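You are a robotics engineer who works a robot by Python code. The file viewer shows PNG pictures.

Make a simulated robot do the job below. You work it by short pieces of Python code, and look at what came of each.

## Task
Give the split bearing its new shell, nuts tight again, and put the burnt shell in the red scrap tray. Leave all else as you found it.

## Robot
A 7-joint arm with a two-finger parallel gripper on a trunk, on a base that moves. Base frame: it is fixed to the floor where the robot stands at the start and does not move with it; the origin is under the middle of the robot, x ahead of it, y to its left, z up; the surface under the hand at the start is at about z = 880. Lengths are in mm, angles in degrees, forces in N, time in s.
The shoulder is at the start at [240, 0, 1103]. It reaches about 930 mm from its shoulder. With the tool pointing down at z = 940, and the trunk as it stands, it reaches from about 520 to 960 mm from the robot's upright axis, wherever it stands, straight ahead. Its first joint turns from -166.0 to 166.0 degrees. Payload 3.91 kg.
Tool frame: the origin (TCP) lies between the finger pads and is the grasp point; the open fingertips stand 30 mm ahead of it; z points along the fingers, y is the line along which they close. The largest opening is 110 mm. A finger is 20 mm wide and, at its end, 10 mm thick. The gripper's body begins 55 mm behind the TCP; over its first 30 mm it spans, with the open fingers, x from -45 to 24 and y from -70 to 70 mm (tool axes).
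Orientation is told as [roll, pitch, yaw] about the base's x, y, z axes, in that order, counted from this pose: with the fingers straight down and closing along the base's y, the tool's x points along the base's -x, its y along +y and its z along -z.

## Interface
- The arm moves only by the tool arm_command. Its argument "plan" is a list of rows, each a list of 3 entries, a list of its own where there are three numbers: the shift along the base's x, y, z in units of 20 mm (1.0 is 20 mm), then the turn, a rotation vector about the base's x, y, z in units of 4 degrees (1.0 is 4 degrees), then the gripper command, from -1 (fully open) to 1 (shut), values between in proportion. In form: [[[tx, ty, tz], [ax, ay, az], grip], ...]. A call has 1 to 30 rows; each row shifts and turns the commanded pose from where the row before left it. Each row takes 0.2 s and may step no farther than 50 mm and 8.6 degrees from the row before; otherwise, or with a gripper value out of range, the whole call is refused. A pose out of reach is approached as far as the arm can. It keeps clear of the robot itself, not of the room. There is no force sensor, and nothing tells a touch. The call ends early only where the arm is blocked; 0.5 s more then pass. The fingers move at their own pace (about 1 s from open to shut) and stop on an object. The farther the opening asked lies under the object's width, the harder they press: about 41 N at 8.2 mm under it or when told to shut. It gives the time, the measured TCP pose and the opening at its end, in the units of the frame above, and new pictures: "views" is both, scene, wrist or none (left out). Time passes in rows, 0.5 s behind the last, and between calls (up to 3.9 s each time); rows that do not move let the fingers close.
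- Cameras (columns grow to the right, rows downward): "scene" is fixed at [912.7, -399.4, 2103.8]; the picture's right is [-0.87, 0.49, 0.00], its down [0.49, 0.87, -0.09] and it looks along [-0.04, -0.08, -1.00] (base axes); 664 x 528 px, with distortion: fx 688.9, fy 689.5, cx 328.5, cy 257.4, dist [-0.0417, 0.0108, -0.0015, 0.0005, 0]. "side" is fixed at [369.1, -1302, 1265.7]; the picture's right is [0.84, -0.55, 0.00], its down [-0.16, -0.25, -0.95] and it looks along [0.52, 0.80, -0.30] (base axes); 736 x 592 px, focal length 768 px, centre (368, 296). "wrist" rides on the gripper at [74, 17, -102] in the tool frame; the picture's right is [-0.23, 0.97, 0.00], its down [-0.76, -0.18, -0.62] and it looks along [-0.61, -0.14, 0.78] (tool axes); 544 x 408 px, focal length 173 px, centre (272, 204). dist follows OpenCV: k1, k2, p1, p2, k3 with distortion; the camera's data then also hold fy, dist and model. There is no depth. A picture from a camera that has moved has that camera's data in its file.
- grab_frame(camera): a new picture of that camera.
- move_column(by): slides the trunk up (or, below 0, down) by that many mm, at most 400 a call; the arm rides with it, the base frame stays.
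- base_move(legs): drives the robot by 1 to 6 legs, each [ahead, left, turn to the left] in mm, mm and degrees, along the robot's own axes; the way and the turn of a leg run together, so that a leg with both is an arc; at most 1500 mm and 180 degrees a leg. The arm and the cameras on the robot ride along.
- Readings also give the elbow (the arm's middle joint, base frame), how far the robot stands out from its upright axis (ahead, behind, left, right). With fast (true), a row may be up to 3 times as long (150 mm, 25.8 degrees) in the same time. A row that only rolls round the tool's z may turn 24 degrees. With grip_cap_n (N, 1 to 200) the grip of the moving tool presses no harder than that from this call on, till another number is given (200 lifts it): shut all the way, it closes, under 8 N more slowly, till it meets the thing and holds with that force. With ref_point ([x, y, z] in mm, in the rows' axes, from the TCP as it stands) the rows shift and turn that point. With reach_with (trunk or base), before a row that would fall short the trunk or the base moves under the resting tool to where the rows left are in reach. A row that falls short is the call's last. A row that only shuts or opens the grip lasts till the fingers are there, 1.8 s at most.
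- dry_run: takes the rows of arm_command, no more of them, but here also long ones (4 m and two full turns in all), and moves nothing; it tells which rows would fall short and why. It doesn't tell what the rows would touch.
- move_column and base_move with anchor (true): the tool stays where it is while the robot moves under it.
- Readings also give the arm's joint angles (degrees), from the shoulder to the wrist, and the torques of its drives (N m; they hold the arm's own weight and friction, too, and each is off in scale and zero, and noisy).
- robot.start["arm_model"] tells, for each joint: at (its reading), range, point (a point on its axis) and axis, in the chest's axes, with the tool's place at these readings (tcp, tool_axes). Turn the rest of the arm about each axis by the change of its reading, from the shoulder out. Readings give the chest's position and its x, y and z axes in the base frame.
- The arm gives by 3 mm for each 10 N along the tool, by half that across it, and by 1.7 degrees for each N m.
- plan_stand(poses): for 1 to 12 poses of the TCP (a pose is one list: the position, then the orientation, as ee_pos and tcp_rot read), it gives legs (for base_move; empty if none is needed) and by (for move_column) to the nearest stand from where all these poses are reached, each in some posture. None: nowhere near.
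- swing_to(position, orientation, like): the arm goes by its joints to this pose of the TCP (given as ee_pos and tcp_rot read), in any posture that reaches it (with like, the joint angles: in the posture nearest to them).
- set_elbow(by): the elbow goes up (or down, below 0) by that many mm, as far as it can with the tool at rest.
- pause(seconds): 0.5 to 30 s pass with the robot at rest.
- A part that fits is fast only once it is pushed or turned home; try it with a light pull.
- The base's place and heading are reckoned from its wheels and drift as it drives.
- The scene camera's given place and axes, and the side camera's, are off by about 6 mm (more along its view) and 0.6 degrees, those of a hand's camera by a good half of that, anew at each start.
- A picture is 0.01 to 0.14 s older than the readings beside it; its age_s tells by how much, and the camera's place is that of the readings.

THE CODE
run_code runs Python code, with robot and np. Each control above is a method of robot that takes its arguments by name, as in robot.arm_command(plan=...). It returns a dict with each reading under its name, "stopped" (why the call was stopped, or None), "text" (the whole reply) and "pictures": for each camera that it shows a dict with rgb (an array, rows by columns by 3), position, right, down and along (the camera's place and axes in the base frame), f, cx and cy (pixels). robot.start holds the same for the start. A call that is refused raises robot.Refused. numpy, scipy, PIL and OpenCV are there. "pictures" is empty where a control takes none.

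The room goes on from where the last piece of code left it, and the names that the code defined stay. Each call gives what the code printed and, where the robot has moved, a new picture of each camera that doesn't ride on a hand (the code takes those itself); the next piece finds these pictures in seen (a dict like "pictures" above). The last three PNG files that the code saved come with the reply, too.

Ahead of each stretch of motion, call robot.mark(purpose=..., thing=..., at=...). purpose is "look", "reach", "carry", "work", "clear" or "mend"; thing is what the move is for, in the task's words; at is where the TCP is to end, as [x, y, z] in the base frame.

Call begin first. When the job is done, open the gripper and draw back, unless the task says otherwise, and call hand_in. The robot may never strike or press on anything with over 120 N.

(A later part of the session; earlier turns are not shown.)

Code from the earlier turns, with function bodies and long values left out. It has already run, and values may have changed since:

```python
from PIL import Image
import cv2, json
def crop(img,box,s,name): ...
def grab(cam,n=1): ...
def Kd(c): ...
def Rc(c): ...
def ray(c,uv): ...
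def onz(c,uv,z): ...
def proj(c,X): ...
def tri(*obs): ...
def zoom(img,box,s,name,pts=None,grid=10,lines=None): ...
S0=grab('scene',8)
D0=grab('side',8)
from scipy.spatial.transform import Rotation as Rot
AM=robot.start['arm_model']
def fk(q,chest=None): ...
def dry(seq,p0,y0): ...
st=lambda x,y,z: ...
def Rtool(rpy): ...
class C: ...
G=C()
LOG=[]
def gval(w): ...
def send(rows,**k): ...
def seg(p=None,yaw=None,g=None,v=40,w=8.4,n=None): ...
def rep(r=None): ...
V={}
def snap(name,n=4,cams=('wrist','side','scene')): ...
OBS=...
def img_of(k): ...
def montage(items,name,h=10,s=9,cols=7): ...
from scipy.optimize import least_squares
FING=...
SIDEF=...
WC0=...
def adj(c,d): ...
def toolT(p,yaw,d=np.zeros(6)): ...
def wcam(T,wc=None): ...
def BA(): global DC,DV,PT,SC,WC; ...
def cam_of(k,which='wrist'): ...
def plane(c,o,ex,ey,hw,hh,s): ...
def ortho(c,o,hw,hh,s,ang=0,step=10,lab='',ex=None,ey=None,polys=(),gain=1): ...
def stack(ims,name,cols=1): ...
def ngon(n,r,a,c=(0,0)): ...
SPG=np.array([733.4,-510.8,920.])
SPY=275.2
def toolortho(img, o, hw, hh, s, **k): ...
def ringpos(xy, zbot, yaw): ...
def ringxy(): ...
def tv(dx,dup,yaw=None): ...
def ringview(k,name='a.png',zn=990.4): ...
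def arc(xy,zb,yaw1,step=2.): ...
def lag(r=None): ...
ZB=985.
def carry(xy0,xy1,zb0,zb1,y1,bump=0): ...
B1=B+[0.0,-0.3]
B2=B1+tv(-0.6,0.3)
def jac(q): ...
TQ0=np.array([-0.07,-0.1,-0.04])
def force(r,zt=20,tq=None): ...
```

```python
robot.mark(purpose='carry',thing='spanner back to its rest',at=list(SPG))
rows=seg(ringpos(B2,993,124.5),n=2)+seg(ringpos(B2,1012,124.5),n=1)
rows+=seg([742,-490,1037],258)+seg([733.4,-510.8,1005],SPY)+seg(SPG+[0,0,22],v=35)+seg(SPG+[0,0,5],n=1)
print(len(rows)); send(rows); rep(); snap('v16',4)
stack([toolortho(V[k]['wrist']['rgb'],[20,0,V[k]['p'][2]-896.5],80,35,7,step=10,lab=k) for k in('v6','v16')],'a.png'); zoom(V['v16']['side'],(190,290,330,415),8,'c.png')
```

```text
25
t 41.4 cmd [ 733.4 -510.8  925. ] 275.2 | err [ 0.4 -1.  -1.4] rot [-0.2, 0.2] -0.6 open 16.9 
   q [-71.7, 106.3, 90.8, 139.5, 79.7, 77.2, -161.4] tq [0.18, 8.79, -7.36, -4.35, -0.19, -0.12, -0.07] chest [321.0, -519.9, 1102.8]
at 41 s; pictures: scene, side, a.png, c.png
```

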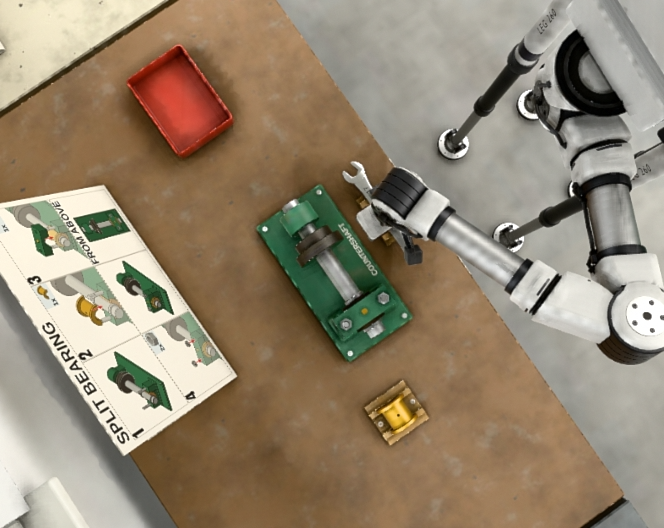

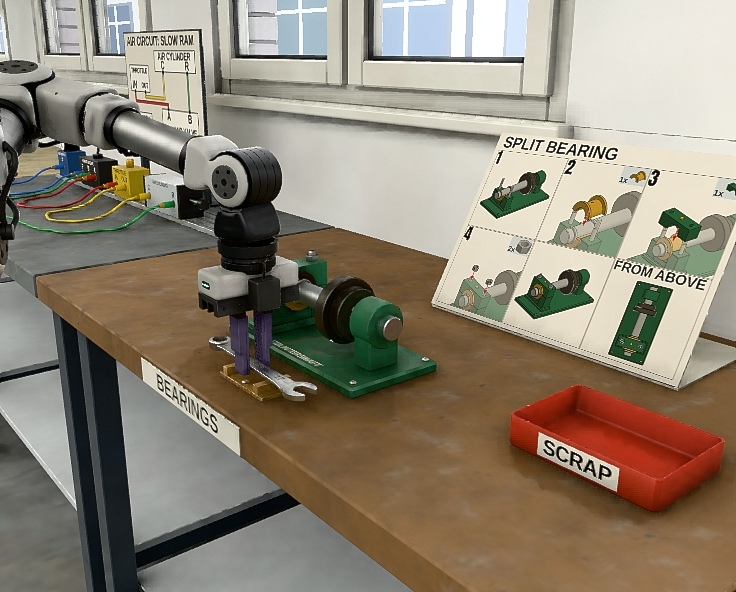

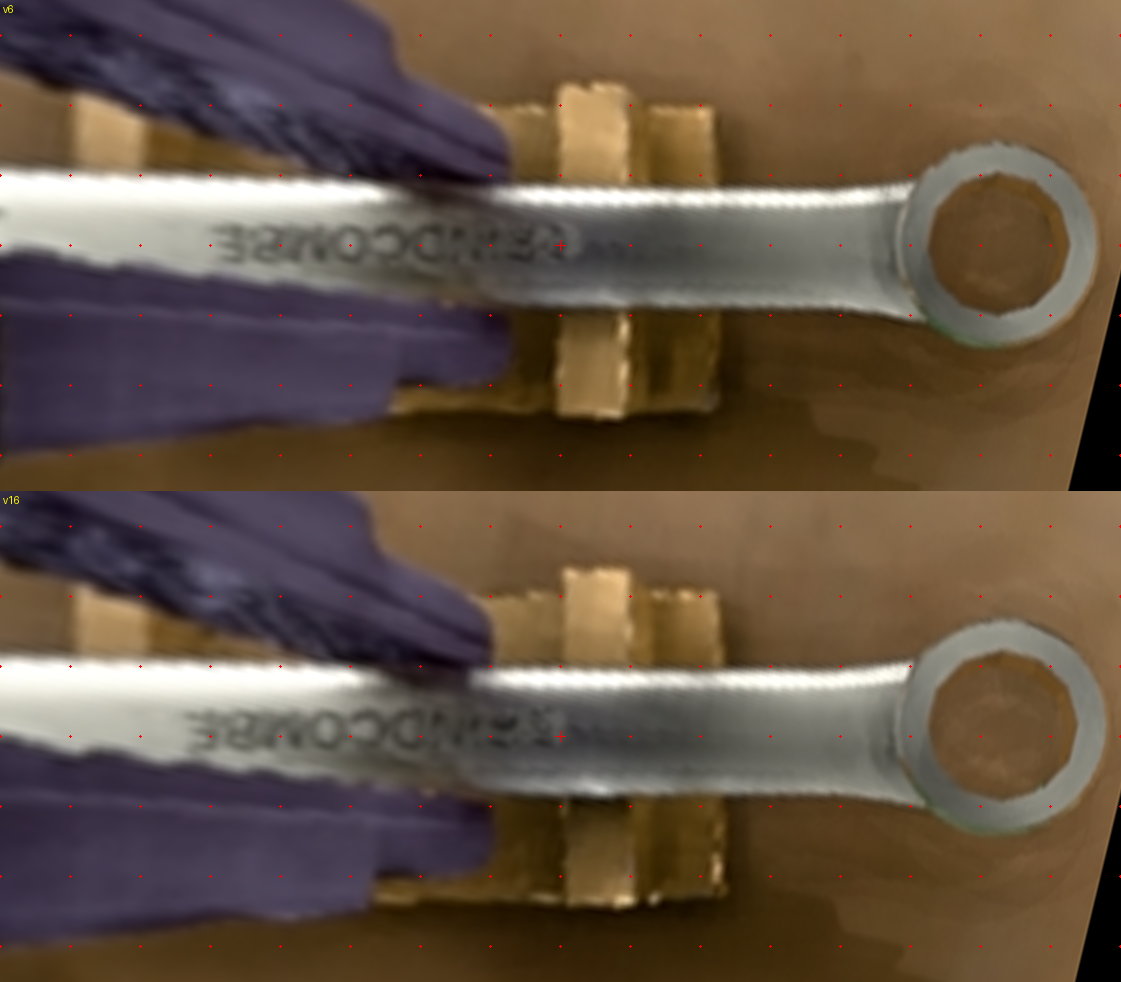

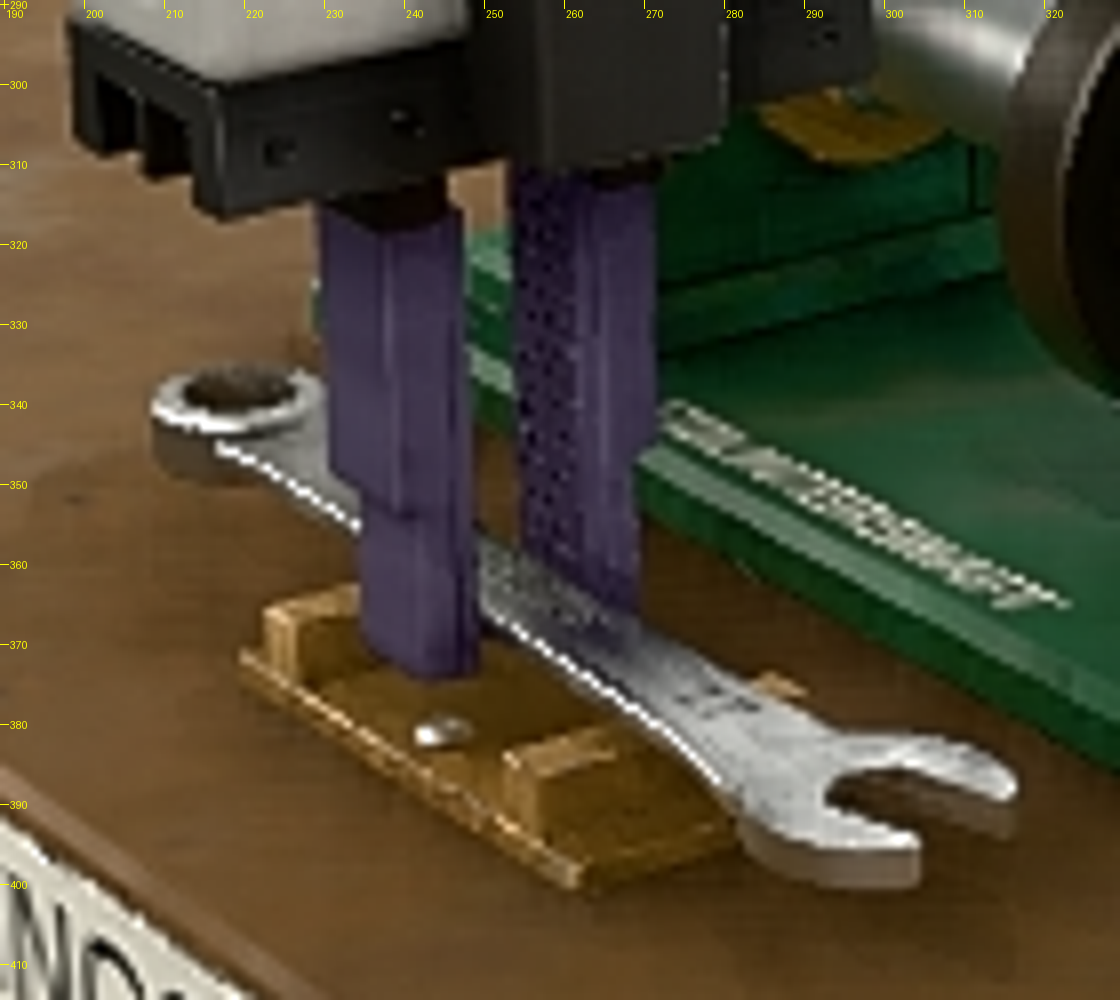

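```python
send(seg(SPG+[0,0,0.2],n=2))
robot.mark(purpose='clear',thing='spanner',at=list(SPG+[0,0,45]))
send(seg(g=30)+seg(SPG+[0,0,45],n=2))
AF=np.array([815.8,-394.6]); 
robot.mark(purpose='reach',thing='near nut',at=[AF[0],AF[1],1013.5])
rows=seg([740,-500,1020],244,w=24,n=2)+seg([775,-450,1048],150,w=24)+seg([808,-403,1046],52,w=24)+seg([AF[0],AF[1],1034],4.5,w=24,n=2)
send(rows,fast=True); rep(); snap('v17',6)
def fingerlines(k):
    v=V[k];p,R=toolT(v['p'],v['yaw']);w=v['r']['opening']/2;L=[]
    for s in(1,-1):
        c=[(10,s*w,30),(-10,s*w,30),(-10,s*(w+10),30),(10,s*(w+10),30),(10,s*w,30)]
        L.append(proj(DC,[p+R@np.array(x) for x in c]))
    return L
zoom(V['v17']['side'],(235,215,335,285),12,'a.png',lines=fingerlines('v17'))
zoom(V['v17']['wrist'],(200,100,350,240),8,'b.png')
zoom(V['v17']['side'],(190,290,330,415),6,'c.png')
```

```text
t 46.9 cmd [ 815.8 -394.6 1034. ] 4.5 | err [ 0.4 -0.5 -1.6] rot [0.0, 0.2] -0.3 open 29.7 
   q [-78.2, 102.0, 76.2, 117.1, 72.8, 96.6, 134.2] tq [0.35, 10.62, -8.16, -4.83, -0.11, -0.13, 0.04] chest [320.3, -518.6, 1103.7]
at 47 s; pictures: scene, side, a.png, b.png, c.png
```

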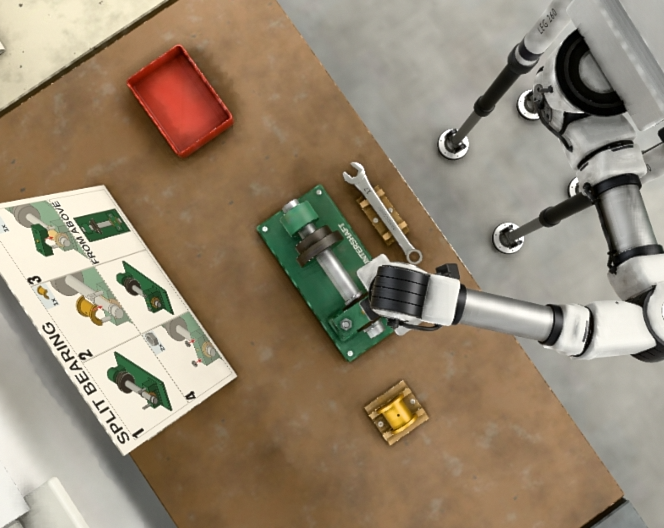

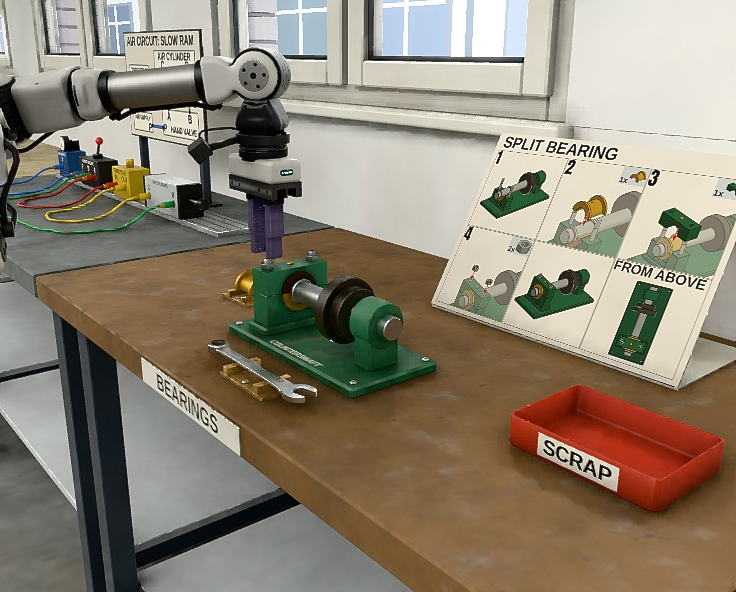

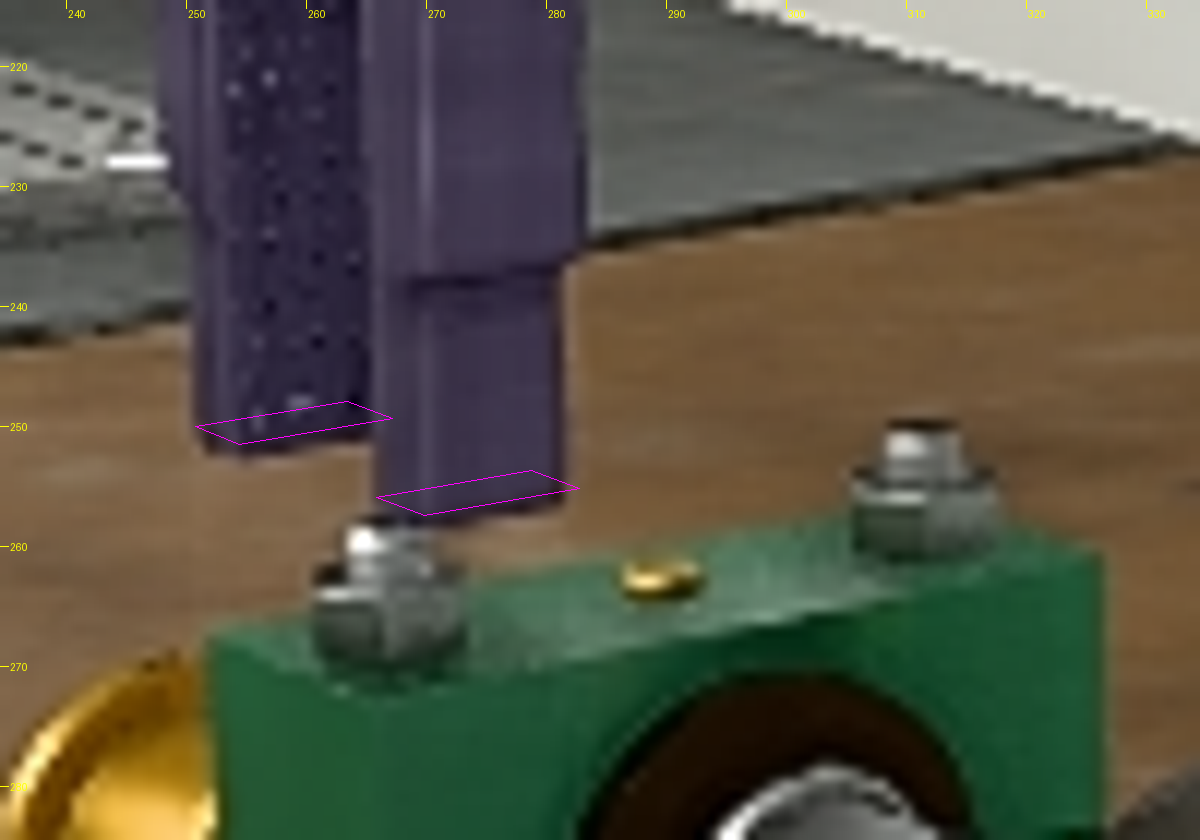

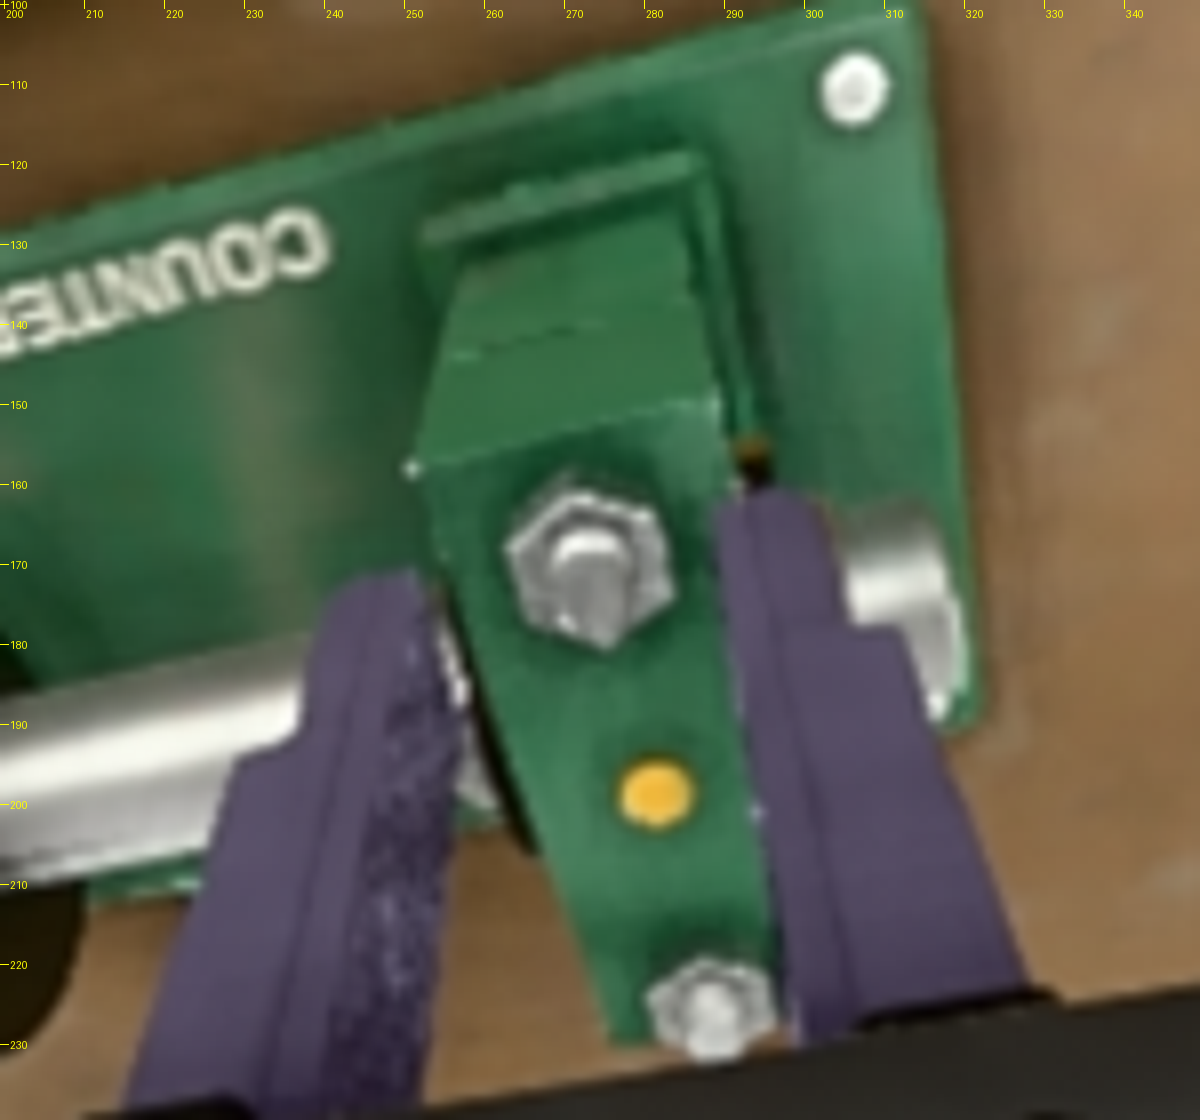

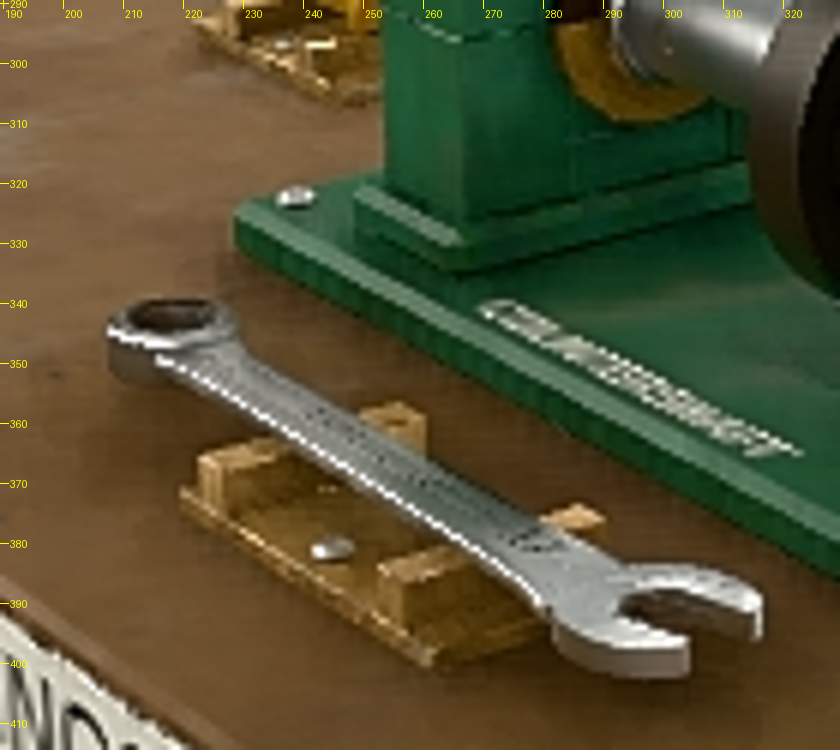

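```python
def blob(img,uv,kind,R=7):
    u,v=uv; x0,y0=int(round(u))-R,int(round(v))-R
    if x0<0 or y0<0 or x0+2*R+1>img.shape[1] or y0+2*R+1>img.shape[0]: return None
    s=8; t=cv2.resize(img[y0:y0+2*R+1,x0:x0+2*R+1].astype(np.float32),None,fx=s,fy=s,interpolation=cv2.INTER_CUBIC)
    f=t[...,0] if kind=='g' else t[...,2]
    bg=np.median(np.r_[f[0],f[-1],f[:,0],f[:,-1]]); n=f.shape[0]
    hi=np.percentile(f[n//4:3*n//4,n//4:3*n//4],85)
    if hi-bg<40: return None
    m=(f>bg+0.4*(hi-bg)).astype(np.uint8)
    cs,_=cv2.findContours(m,cv2.RETR_EXTERNAL,cv2.CHAIN_APPROX_NONE)
    best=None
    for c in cs:
        if cv2.contourArea(c)<s*s*4: continue
        if c.min()<=0 or c.max()>=n-1: continue
        M=cv2.moments(c); p=np.array([M['m10']/M['m00'],M['m01']/M['m00']]); d=np.linalg.norm(p-n/2)
        sol=cv2.contourArea(c)/cv2.contourArea(cv2.convexHull(c))
        if sol>.93 and (best is None or d<best[0]): best=(d,p)
    if best is None: return None
    return (best[1]+.5)/s-.5+[x0,y0]
def marks(k,names=('p1','p2','p3','p4','oil','rs_near','rs_far','ss_near','ss_far')):
    v=V[k]; c=wcam(toolT(v['p'],v['yaw'])); out={}
    for n in names:
        Y=Rc(c)@(PT[n]-c['position'])
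        if Y[2]<30: continue
        uv=proj(c,PT[n]); R=int(np.clip(4.2*172.8/Y[2]*np.linalg.norm(Y)/Y[2]+4,6,16))
        b=blob(v['wrist']['rgb'],uv,'g' if n in('p1','p2','p3','p4','oil') else 'w',R)
        if b is not None and np.linalg.norm(b-uv)<3.5: out[n]=tuple(b)
    return out
allk=['v7','v9','v10','v11','v12','v13','v14','v15','v17']
it=[]
MK={k:marks(k) for k in allk}
for k in allk:
    for n,uv in MK[k].items(): it.append((V[k]['wrist']['rgb'],uv,k+' '+n))
montage(it,'a.png',h=12,s=6,cols=8)
```

```text
at 47 s; pictures: a.png
```

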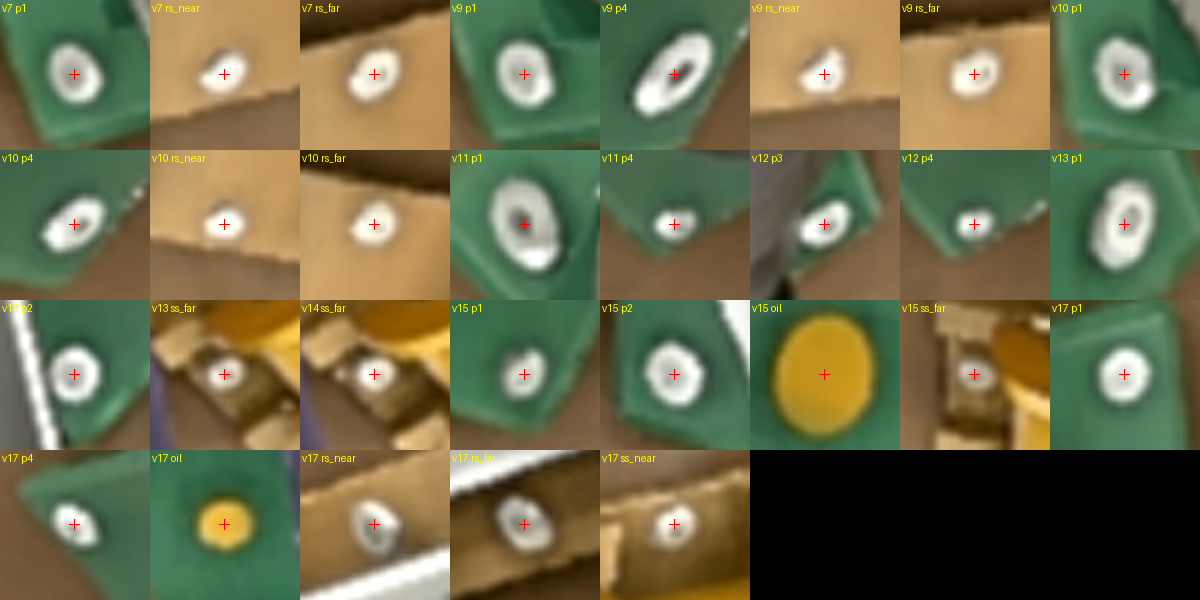

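```python
for k in ('v7','v9','v10','v13','v15','v17'): OBS[k]=dict(MK[k])
OBS['v17'].update(studA=(273.2,173.6),studB=(289.0,226.8))
SIDEF+= [('v17',(10,-24.85,30),(269.9,258.5)),('v17',(-10,-24.85,30),(281.9,256.2)),('v17',(10,14.85,30),(254.7,252.8))]
import inspect
def BA():
    global WC,SC,DC,PT,DV
    names=sorted({n for k in OBS for n in OBS[k]}); views=[k for k in OBS if k in V]
    X0=[PT[n] for n in names]; nv=len(views)
    def unpack(x):
        return adj(WC0,x[:6]),adj(S0,x[6:12]),adj(D0,x[12:18]),dict(zip(views,x[18:18+6*nv].reshape(-1,6))),dict(zip(names,x[18+6*nv:].reshape(-1,3)))
    def res(x,lab=False):
        wc,sc,dc,dv,pt=unpack(x);r=[];L=[]
        for k in OBS:
            c=sc if k=='scene' else dc if k=='side' else wcam(toolT(V[k]['p'],V[k]['yaw'],dv[k]),wc)
            ns=list(OBS[k]); e=np.atleast_2d(proj(c,[pt[n] for n in ns]))-np.array([OBS[k][n] for n in ns]); r+=list((e/.3).ravel()); L+=[(k,n,ee) for n,ee in zip(ns,e)]
        for X,uv in FING:
            X=np.array(X)*[.94,1,1]-[0,0,0.3]; e=proj(wc,X)-uv; r+=list(e/.5); L.append(('fing',X,e))
        for k,X,uv in SIDEF:
            p,R=toolT(V[k]['p'],V[k]['yaw'],dv[k]); e=proj(dc,p+R@(np.array(X)*[.95,1,1]))-uv; r+=list(e/[.7,.4]); L.append(('sf',X,e))
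        r+=list(x[:6]/[3,3,3,.4,.4,.4])+list(x[6:12]/[10,10,10,.7,.7,.7])+list(x[12:18]/[10,10,10,.7,.7,.7])
        for k in views:
            rr=V[k]['r']; e=np.r_[np.array(rr['ee_pos'])-V[k]['p'],rr['tcp_rot'][:2],(rr['tcp_rot'][2]-V[k]['yaw']+180)%360-180]
            r+=list((dv[k]-e*[1,1,1,.5,.5,.5])/[.6,.6,.6,.15,.15,.15])
        r+=[(pt['studA'][2]-pt['studB'][2])/.2]+[(pt['p1'][2]-pt[q][2])/.3 for q in('p2','p3','p4')]
        return L if lab else np.array(r)
    s=least_squares(res,np.r_[np.zeros(18+6*nv),np.ravel(X0)],loss='soft_l1')
    WC,SC,DC,DV,PT=unpack(s.x); print('cost',s.cost,'\nwrist',s.x[:6],'\nscene',s.x[6:12],'\nside',s.x[12:18])
    for k in DV: print(k,DV[k],np.array(V[k]['r']['ee_pos'])-V[k]['p'])
    for n in PT: print(n,PT[n])
    for l in res(s.x,True):
        if np.abs(l[2]).max()>.5: print('  res',l)
BA()
```

```text
cost 55.04167039644234 
wrist [-0.86 -0.07  1.77  0.08 -0.08  0.15] 
scene [-1.42 -5.16  1.33 -0.22  0.16  0.01] 
side [ 1.36 -6.38 -2.32 -0.31 -0.26 -0.43]
v1 [ 0.04 -0.73 -0.23  0.07 -0.05 -0.02] [-0.1 -1.1 -0.6]
v2 [ 0.41  2.27 -0.25 -0.07 -0.08  0.09] [0.4 2.2 1. ]
v3 [ 0.13  0.41  0.72  0.01  0.17 -0.17] [0.3 0.2 1.1]
v4 [ 0.7  -0.41 -0.39 -0.03  0.1  -0.16] [ 1.  -1.2 -1.1]
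v7 [ 0.88  0.11  0.7   0.08 -0.03  0.05] [0.63 0.52 1.2 ]
v9 [ 0.83  1.51  0.11 -0.06  0.06 -0.51] [ 0.14  1.92 -0.3 ]
v10 [ 0.71  1.07 -0.05  0.06  0.04 -0.04] [-0.13  0.74  0.3 ]
v13 [-0.35  0.71 -0.69 -0.15  0.04 -0.02] [-0.46  1.24 -0.8 ]
v15 [-1.    0.76 -1.12  0.01  0.03  0.01] [-0.11  1.27 -1.1 ]
v17 [-0.5  -0.34 -1.16 -0.01  0.16 -0.21] [ 0.4 -0.5 -1.6]
hole [ 885.46 -207.44  915.1 ]
oil [ 852.6  -390.35  985.24]
p1 [ 790.7  -348.1   895.72]
p2 [ 905.64 -337.41  895.71]
p3 [ 930.34 -601.14  895.69]
p4 [ 815.07 -612.28  895.73]
ring [ 726.27 -429.01  904.19]
rs_far [ 750.44 -519.76  887.11]
rs_near [ 718.26 -522.92  886.96]
ss_far [ 919.67 -204.63  887.73]
ss_near [ 851.03 -211.08  887.8 ]
studA [ 816.16 -393.73  996.06]
studB [ 889.57 -386.62  995.99]
  res ('v1', 'ring', array([-0.75, -0.34]))
  res ('v1', 'studB', array([-0.41,  1.09]))
  res ('v17', 'oil', array([ 0.02, -0.6 ]))
  res ('v17', 'rs_far', array([-0.29, -0.51]))
  res ('v17', 'studB', array([0.06, 2.14]))
  res ('fing', array([ -9.4 , -55.05,  29.7 ]), array([0.58, 0.35]))
  res ('fing', array([ 9.4 , 55.05, 29.7 ]), array([-1.36,  0.54]))
  res ('fing', array([-9.4 , 55.05, 29.7 ]), array([-1.32,  0.7 ]))
  res ('fing', array([ -9.4 , -21.05,  29.7 ]), array([ 0.55, -0.08]))
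  res ('fing', array([ 9.4 , 21.05, 29.7 ]), array([-0.79,  0.64]))
  res ('sf', (10, 55.05, 30), array([ 2.38, -0.01]))
at 47 s; pictures: none, as the robot has not moved
```

```python
G.p=G.p+[-0.5,-0.35,-1.3]
A=PT['studA'][:2].copy(); B=PT['studB'][:2].copy()
robot.mark(purpose='reach',thing='near nut',at=[A[0],A[1],1013.7])
send(seg([A[0],A[1],1022],g=26,n=1)+seg([A[0],A[1],1013.7],n=2)); rep(); snap('v18',4)
robot.mark(purpose='work',thing='unscrew the near nut',at=[A[0],A[1],1028])
send(seg(g=0)); rep(); print(force(G.r,25)); snap('v19',4)
def nutview(ks,name='a.png',xy=None):
    ims=[]
    for k in ks:
        v=V[k]; c=cam_of(k,'side'); ex=Rc(DC)[0]; o=v['p'][:2] if xy is None else xy
        ims.append(ortho(c,np.r_[o,995],25,25,8,ex=ex,ey=[0,0,1],step=5,lab=k+' z=%.1f'%v['p'][2],gain=1.3))
    for k in ks: ims.append(Image.fromarray(V[k]['wrist']['rgb']).crop((242,150,302,210)).resize((401,401),Image.BICUBIC))
    stack(ims,name,len(ks))
nutview(['v18','v19'])
```

```text
t 48.0 cmd [ 816.16 -393.73 1013.7 ] 4.5 | err [-0.46  1.03  1.  ] rot [0.0, 0.3] -0.3 open 25.5 
   q [-78.2, 100.7, 78.2, 117.8, 74.8, 95.4, 134.2] tq [0.05, 10.4, -7.79, -5.29, -0.03, -0.16, -0.11] chest [320.3, -518.7, 1103.7]
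t 48.7 cmd [ 816.16 -393.73 1013.7 ] 4.5 | err [ 0.64 -0.27  0.4 ] rot [-0.1, 0.3] -0.3 open 16.3 
   q [-78.2, 100.6, 78.2, 117.8, 74.8, 95.3, 134.2] tq [-0.47, 10.86, -8.04, -6.04, 0.06, 0.34, -0.06] chest [320.3, -518.8, 1103.7]
[0.93 1.76 0.02]
at 49 s; pictures: scene, side, a.png
```

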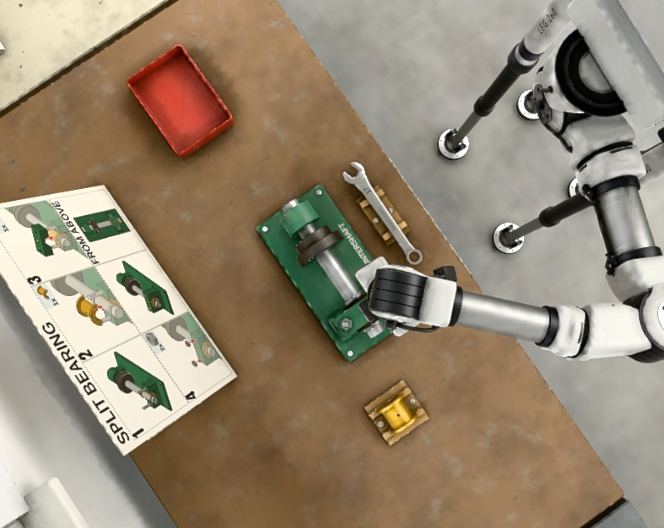

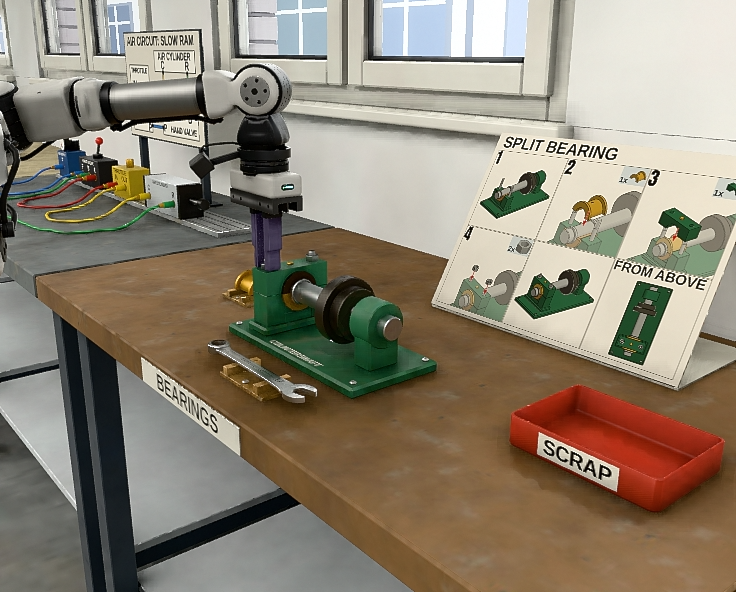

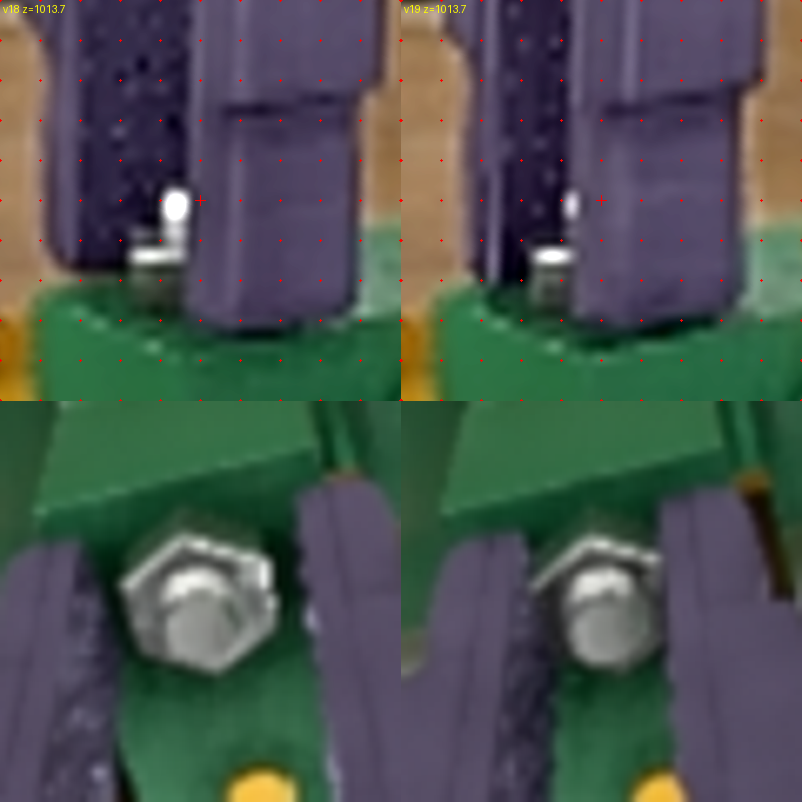

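```python
send(seg(yaw=304.5,w=23.9)); rep(); print(force(G.r,25)); snap('v20',6)
nutview(['v19','v20'])
```

```text
t 51.8 cmd [ 816.16 -393.73 1013.7 ] 304.5 | err [ 0.14 -0.27  1.6 ] rot [0.3, -0.2] 0.0 open 16.0 
   q [-80.3, 113.5, 85.1, 118.2, 67.2, 82.9, -162.1] tq [-0.69, 9.69, -6.64, -5.29, -0.18, 0.46, -0.03] chest [320.3, -518.8, 1103.6]
[ 2.17 -1.21 -0.01]
at 52 s; pictures: scene, side, a.png
```

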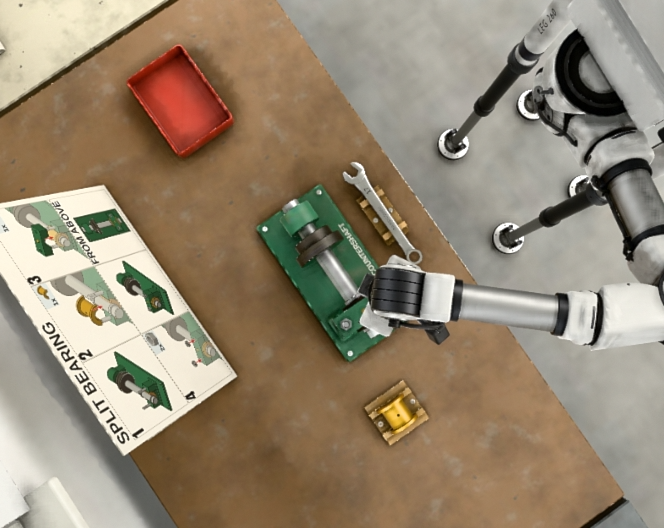

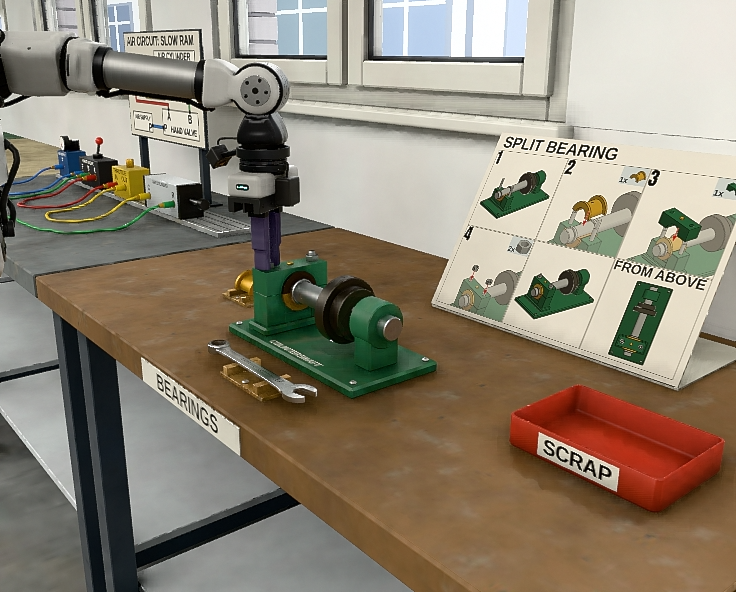

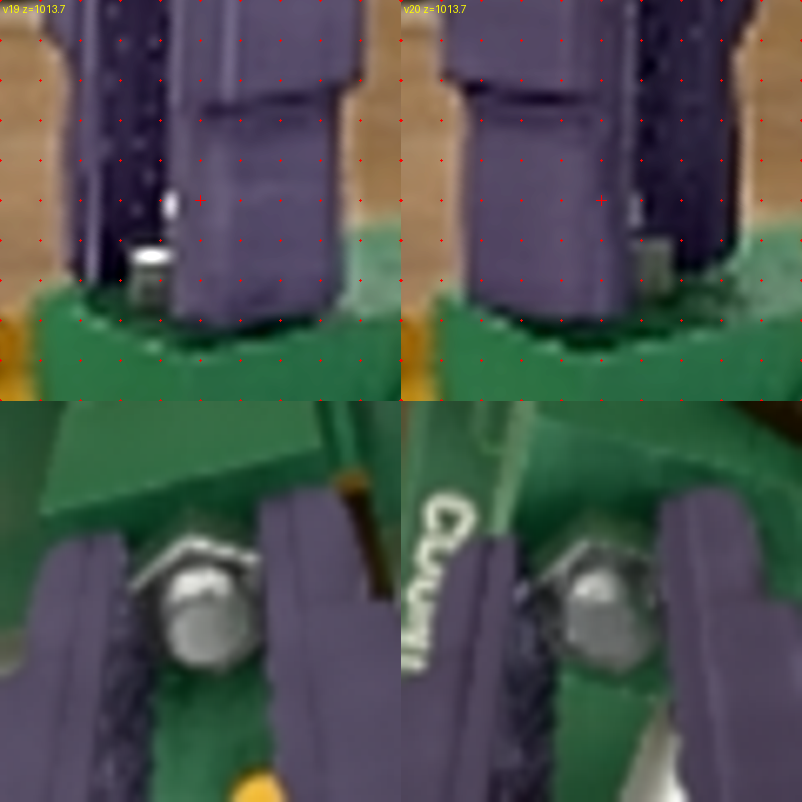

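```python
def fbase(r=None,zt=25):
    r=r or G.r; f=force(r,zt); return (Rtool([0,0,G.yaw])@np.array([f[0],f[1],0]))[:2],f[2]
def cycle(y0,y1,dz,pre=(0,0,0),wopen=26):
    rows=seg(g=wopen)+seg(G.p+np.array(pre,float),y0,w=23.9)+seg(g=0)+seg(G.p+[0,0,dz],y1,w=23.9)
    r=send(rows,fast=True); f,m=fbase()
    print('t',r['time'],'cmd',G.p,'err',np.array(r['ee_pos'])-G.p,'yaw err',round((r['tcp_rot'][2]-G.yaw+180)%360-180,1),'open',r['opening'],'F',f,'M',round(m,2),'q7',r['joint angles'][6],'tq',r['joint torques'][1:4])
    return r
turnA=360
cycle(4.5,304.5,1.25,pre=(.25,-.2,1.0)); turnA+=300; snap('a2',4)
cycle(4.5,304.5,1.25); turnA+=300; snap('a3',4)
cycle(4.5,304.5,1.25); turnA+=300; snap('a4',4)
nutview(['a2','a3','a4'])
```

```text
t 58.7 cmd [ 816.41 -393.93 1015.95] err [-0.51  0.63  0.85] yaw err -0.1 open 16.0 F [-0.36  0.24] M 0.02 q7 -163.2 tq [9.18, -7.11, -5.27]
t 65.2 cmd [ 816.41 -393.93 1017.2 ] err [0.19 0.53 0.1 ] yaw err -0.3 open 16.0 F [-1.23  0.18] M -0.08 q7 -161.9 tq [9.9, -7.83, -6.63]
t 72.2 cmd [ 816.41 -393.93 1018.45] err [0.59 0.03 0.65] yaw err -0.1 open 16.0 F [-2.48 -3.3 ] M 0.04 q7 -162.7 tq [9.95, -7.62, -5.25]
at 72 s; pictures: scene, side, a.png
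```

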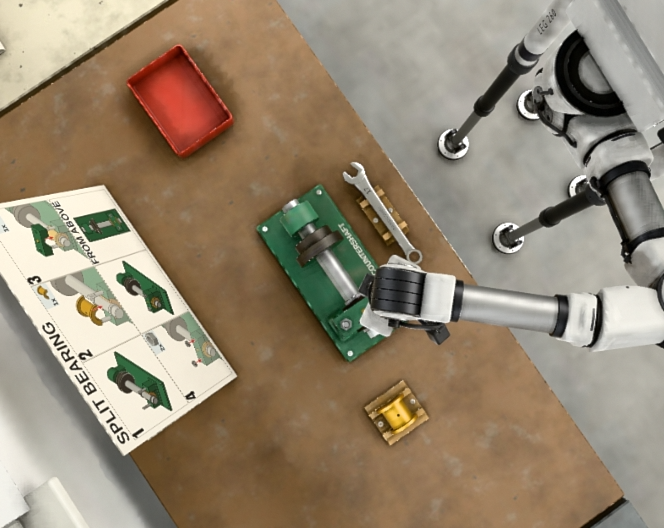

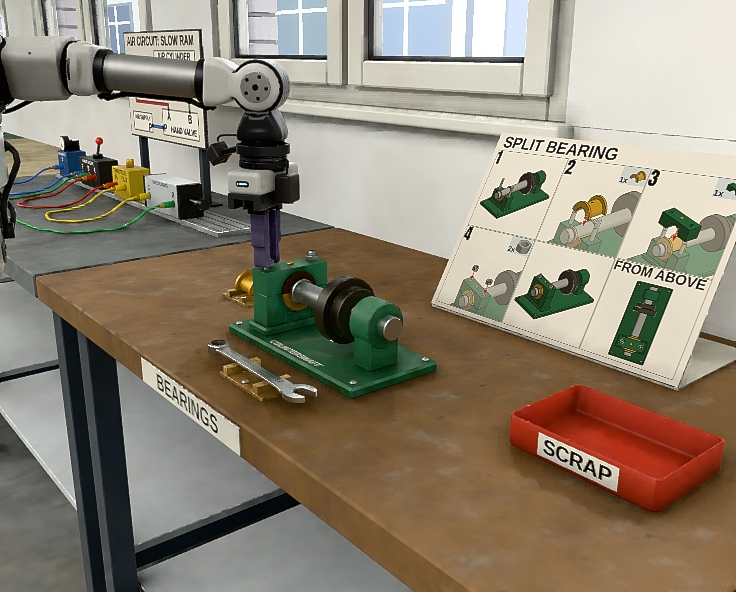

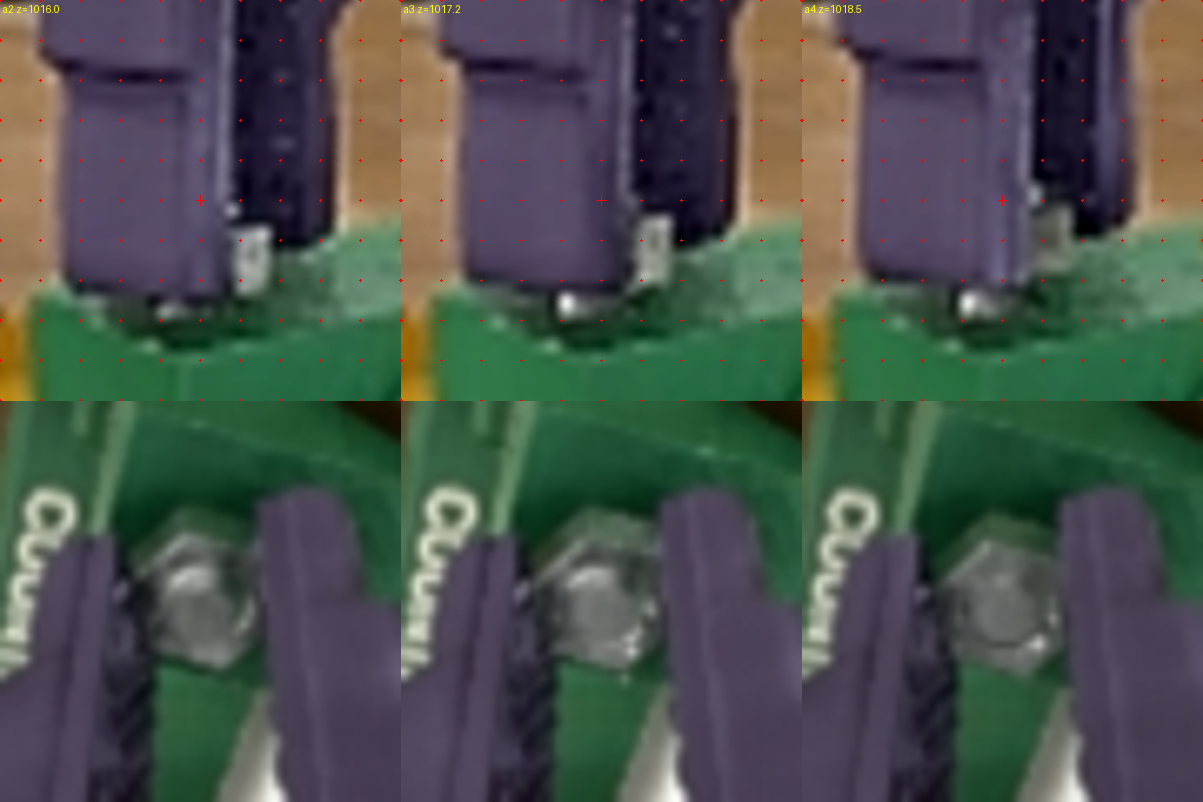

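```python
def corr():
    f,m=fbase(); c=-0.1*f; return (float(np.clip(c[0],-.5,.5)),float(np.clip(c[1],-.5,.5)))
for i in (5,6,7,8):
    c=corr(); cycle(4.5,304.5,1.25,pre=(c[0],c[1],0)); turnA+=300; snap('a%d'%i,4,('wrist','side'))
print(turnA,turnA/240)
nutview(['a6','a7','a8'])
```

```text
t 78.7 cmd [ 816.66 -393.6  1019.7 ] err [-1.06  0.4   1.3 ] yaw err -0.3 open 16.0 F [-0.44  0.01] M -0.01 q7 -162.9 tq [9.82, -7.44, -7.15]
t 85.4 cmd [ 816.71 -393.6  1020.95] err [ 0.79 -0.5   0.05] yaw err -0.3 open 16.0 F [-0.92  0.09] M -0.02 q7 -161.8 tq [9.97, -8.01, -7.42]
t 92.3 cmd [ 816.8  -393.61 1022.2 ] err [-0.1   1.21  0.6 ] yaw err 0.0 open 16.0 F [-1.1   0.58] M -0.04 q7 -163.0 tq [10.0, -7.89, -6.85]
t 99.4 cmd [ 816.91 -393.67 1023.45] err [-1.31  0.07  1.35] yaw err -0.2 open 16.0 F [-0.4  -0.15] M -0.1 q7 -162.9 tq [9.91, -7.67, -6.52]
2460 10.25
at 99 s; pictures: scene, side, a.png
```

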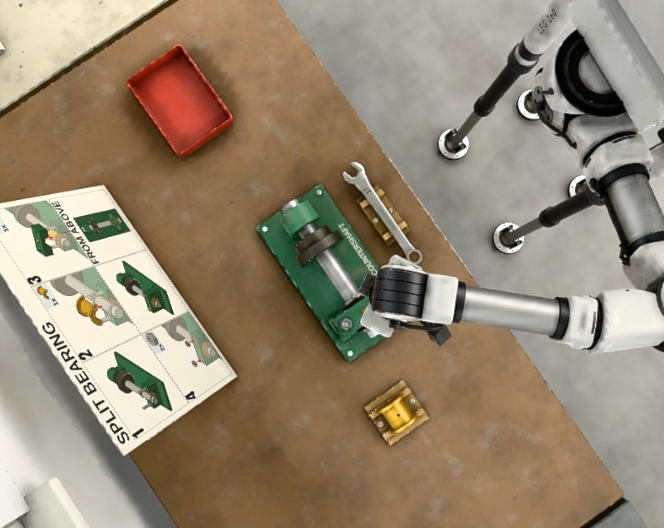

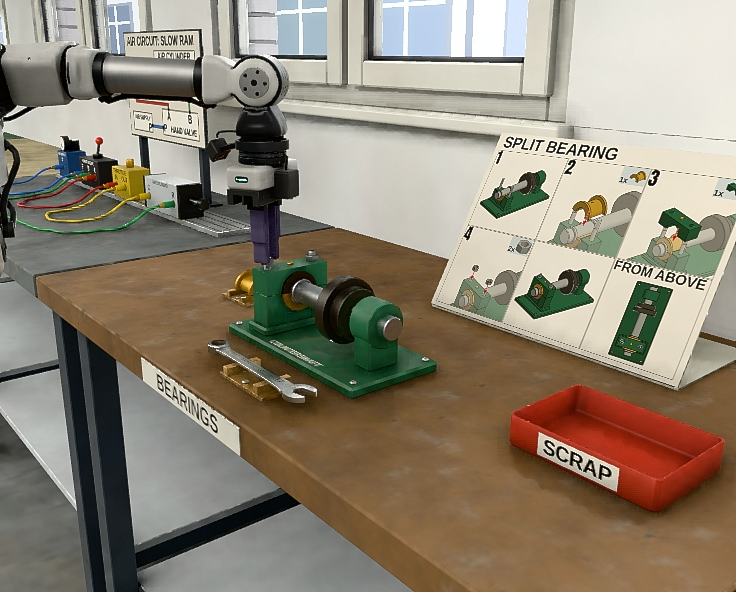

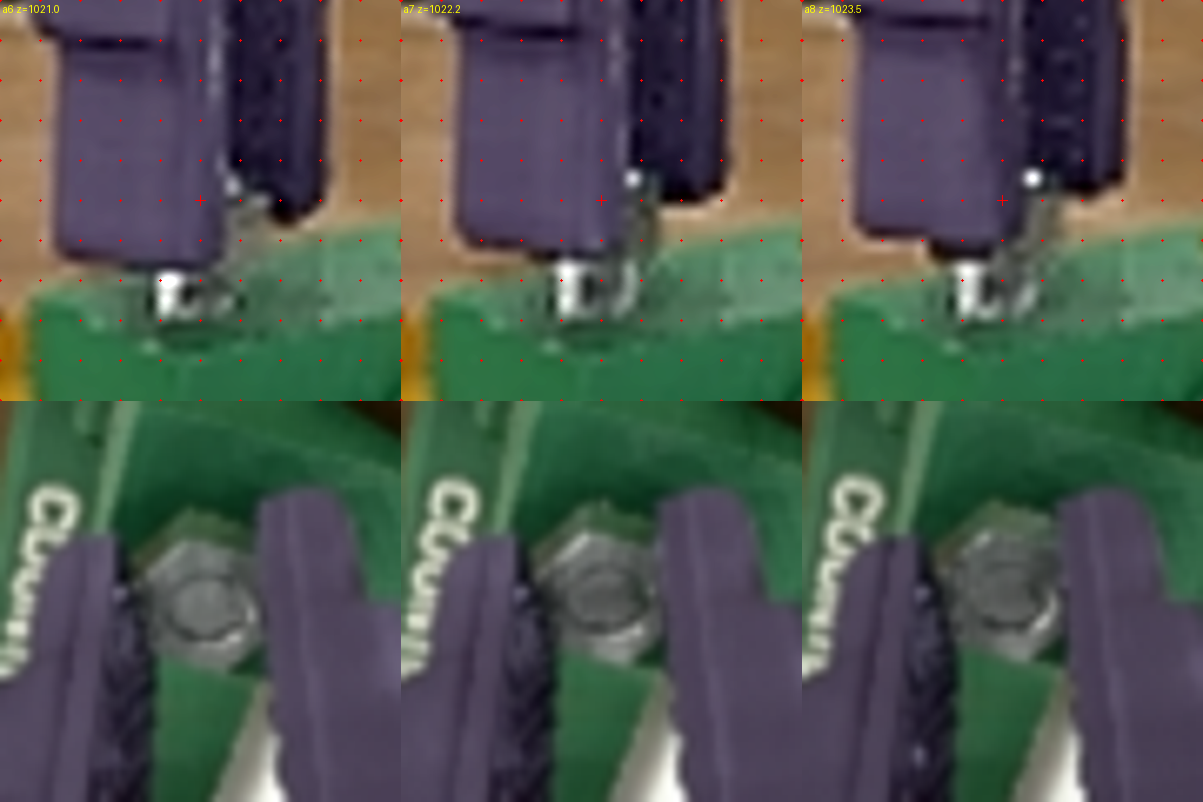

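```python
ks=['v19','v20','a2','a3','a4','a5','a6','a7','a8']
ims=[]
for k in ks:
    ims.append(toolortho(V[k]['wrist']['rgb'],[0,0,23.5],16,12,12,step=4,gain=1.5,lab=k,polys=[ngon(6,9.4,0)]))
stack(ims,'a.png',3)
```

```text
at 99 s; pictures: a.png
```

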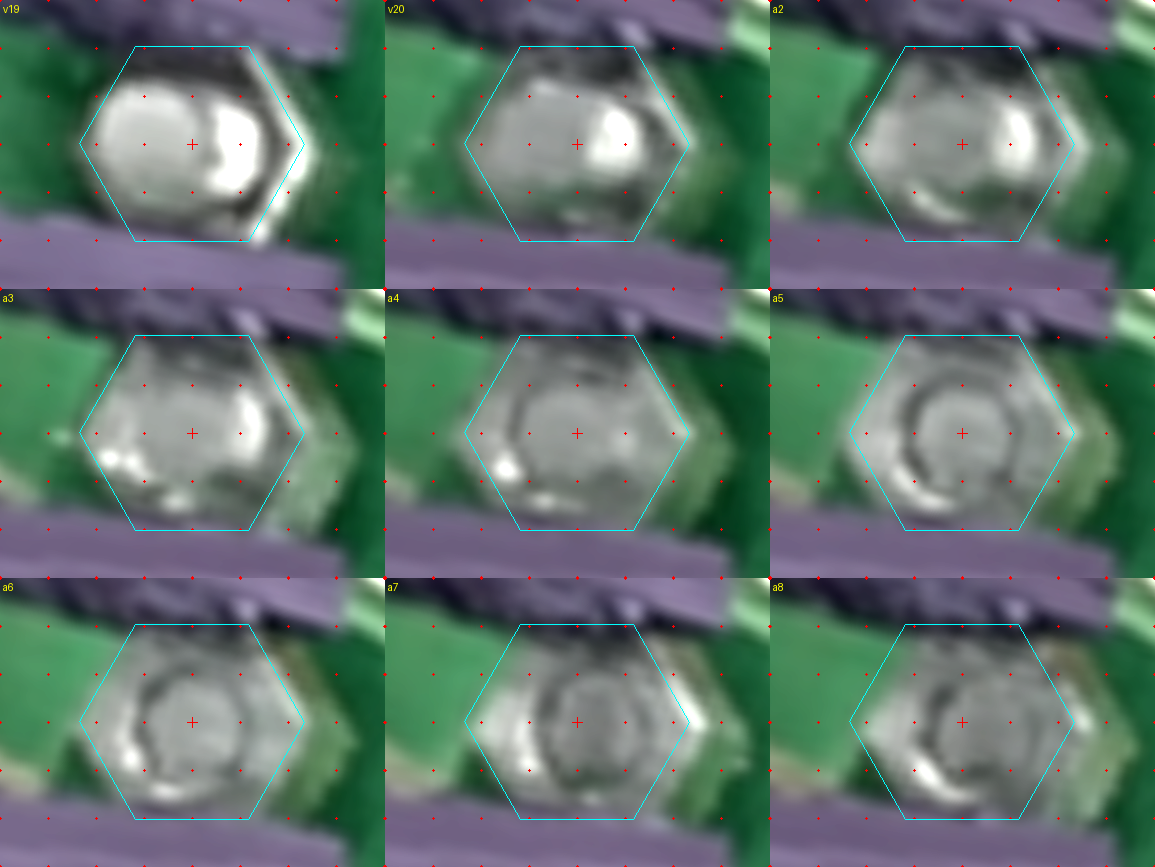

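```python
robot.mark(purpose='carry',thing='near nut off its stud',at=[800,-270,916])
send(seg(G.p+[0,0,4],n=2)); rep(); snap('a9',4,('wrist','side'))
nutview(['a8','a9'])
```

```text
t 100.0 cmd [ 816.91 -393.67 1027.45] 304.5 | err [-0.71  0.27  1.35] rot [-0.1, -0.4] -0.2 open 16.0 
   q [-80.2, 110.3, 81.3, 117.2, 68.0, 87.9, -162.7] tq [0.44, 10.38, -8.15, -7.33, -0.27, -0.02, -0.03] chest [320.2, -518.8, 1102.7]
at 100 s; pictures: scene, side, a.png
```

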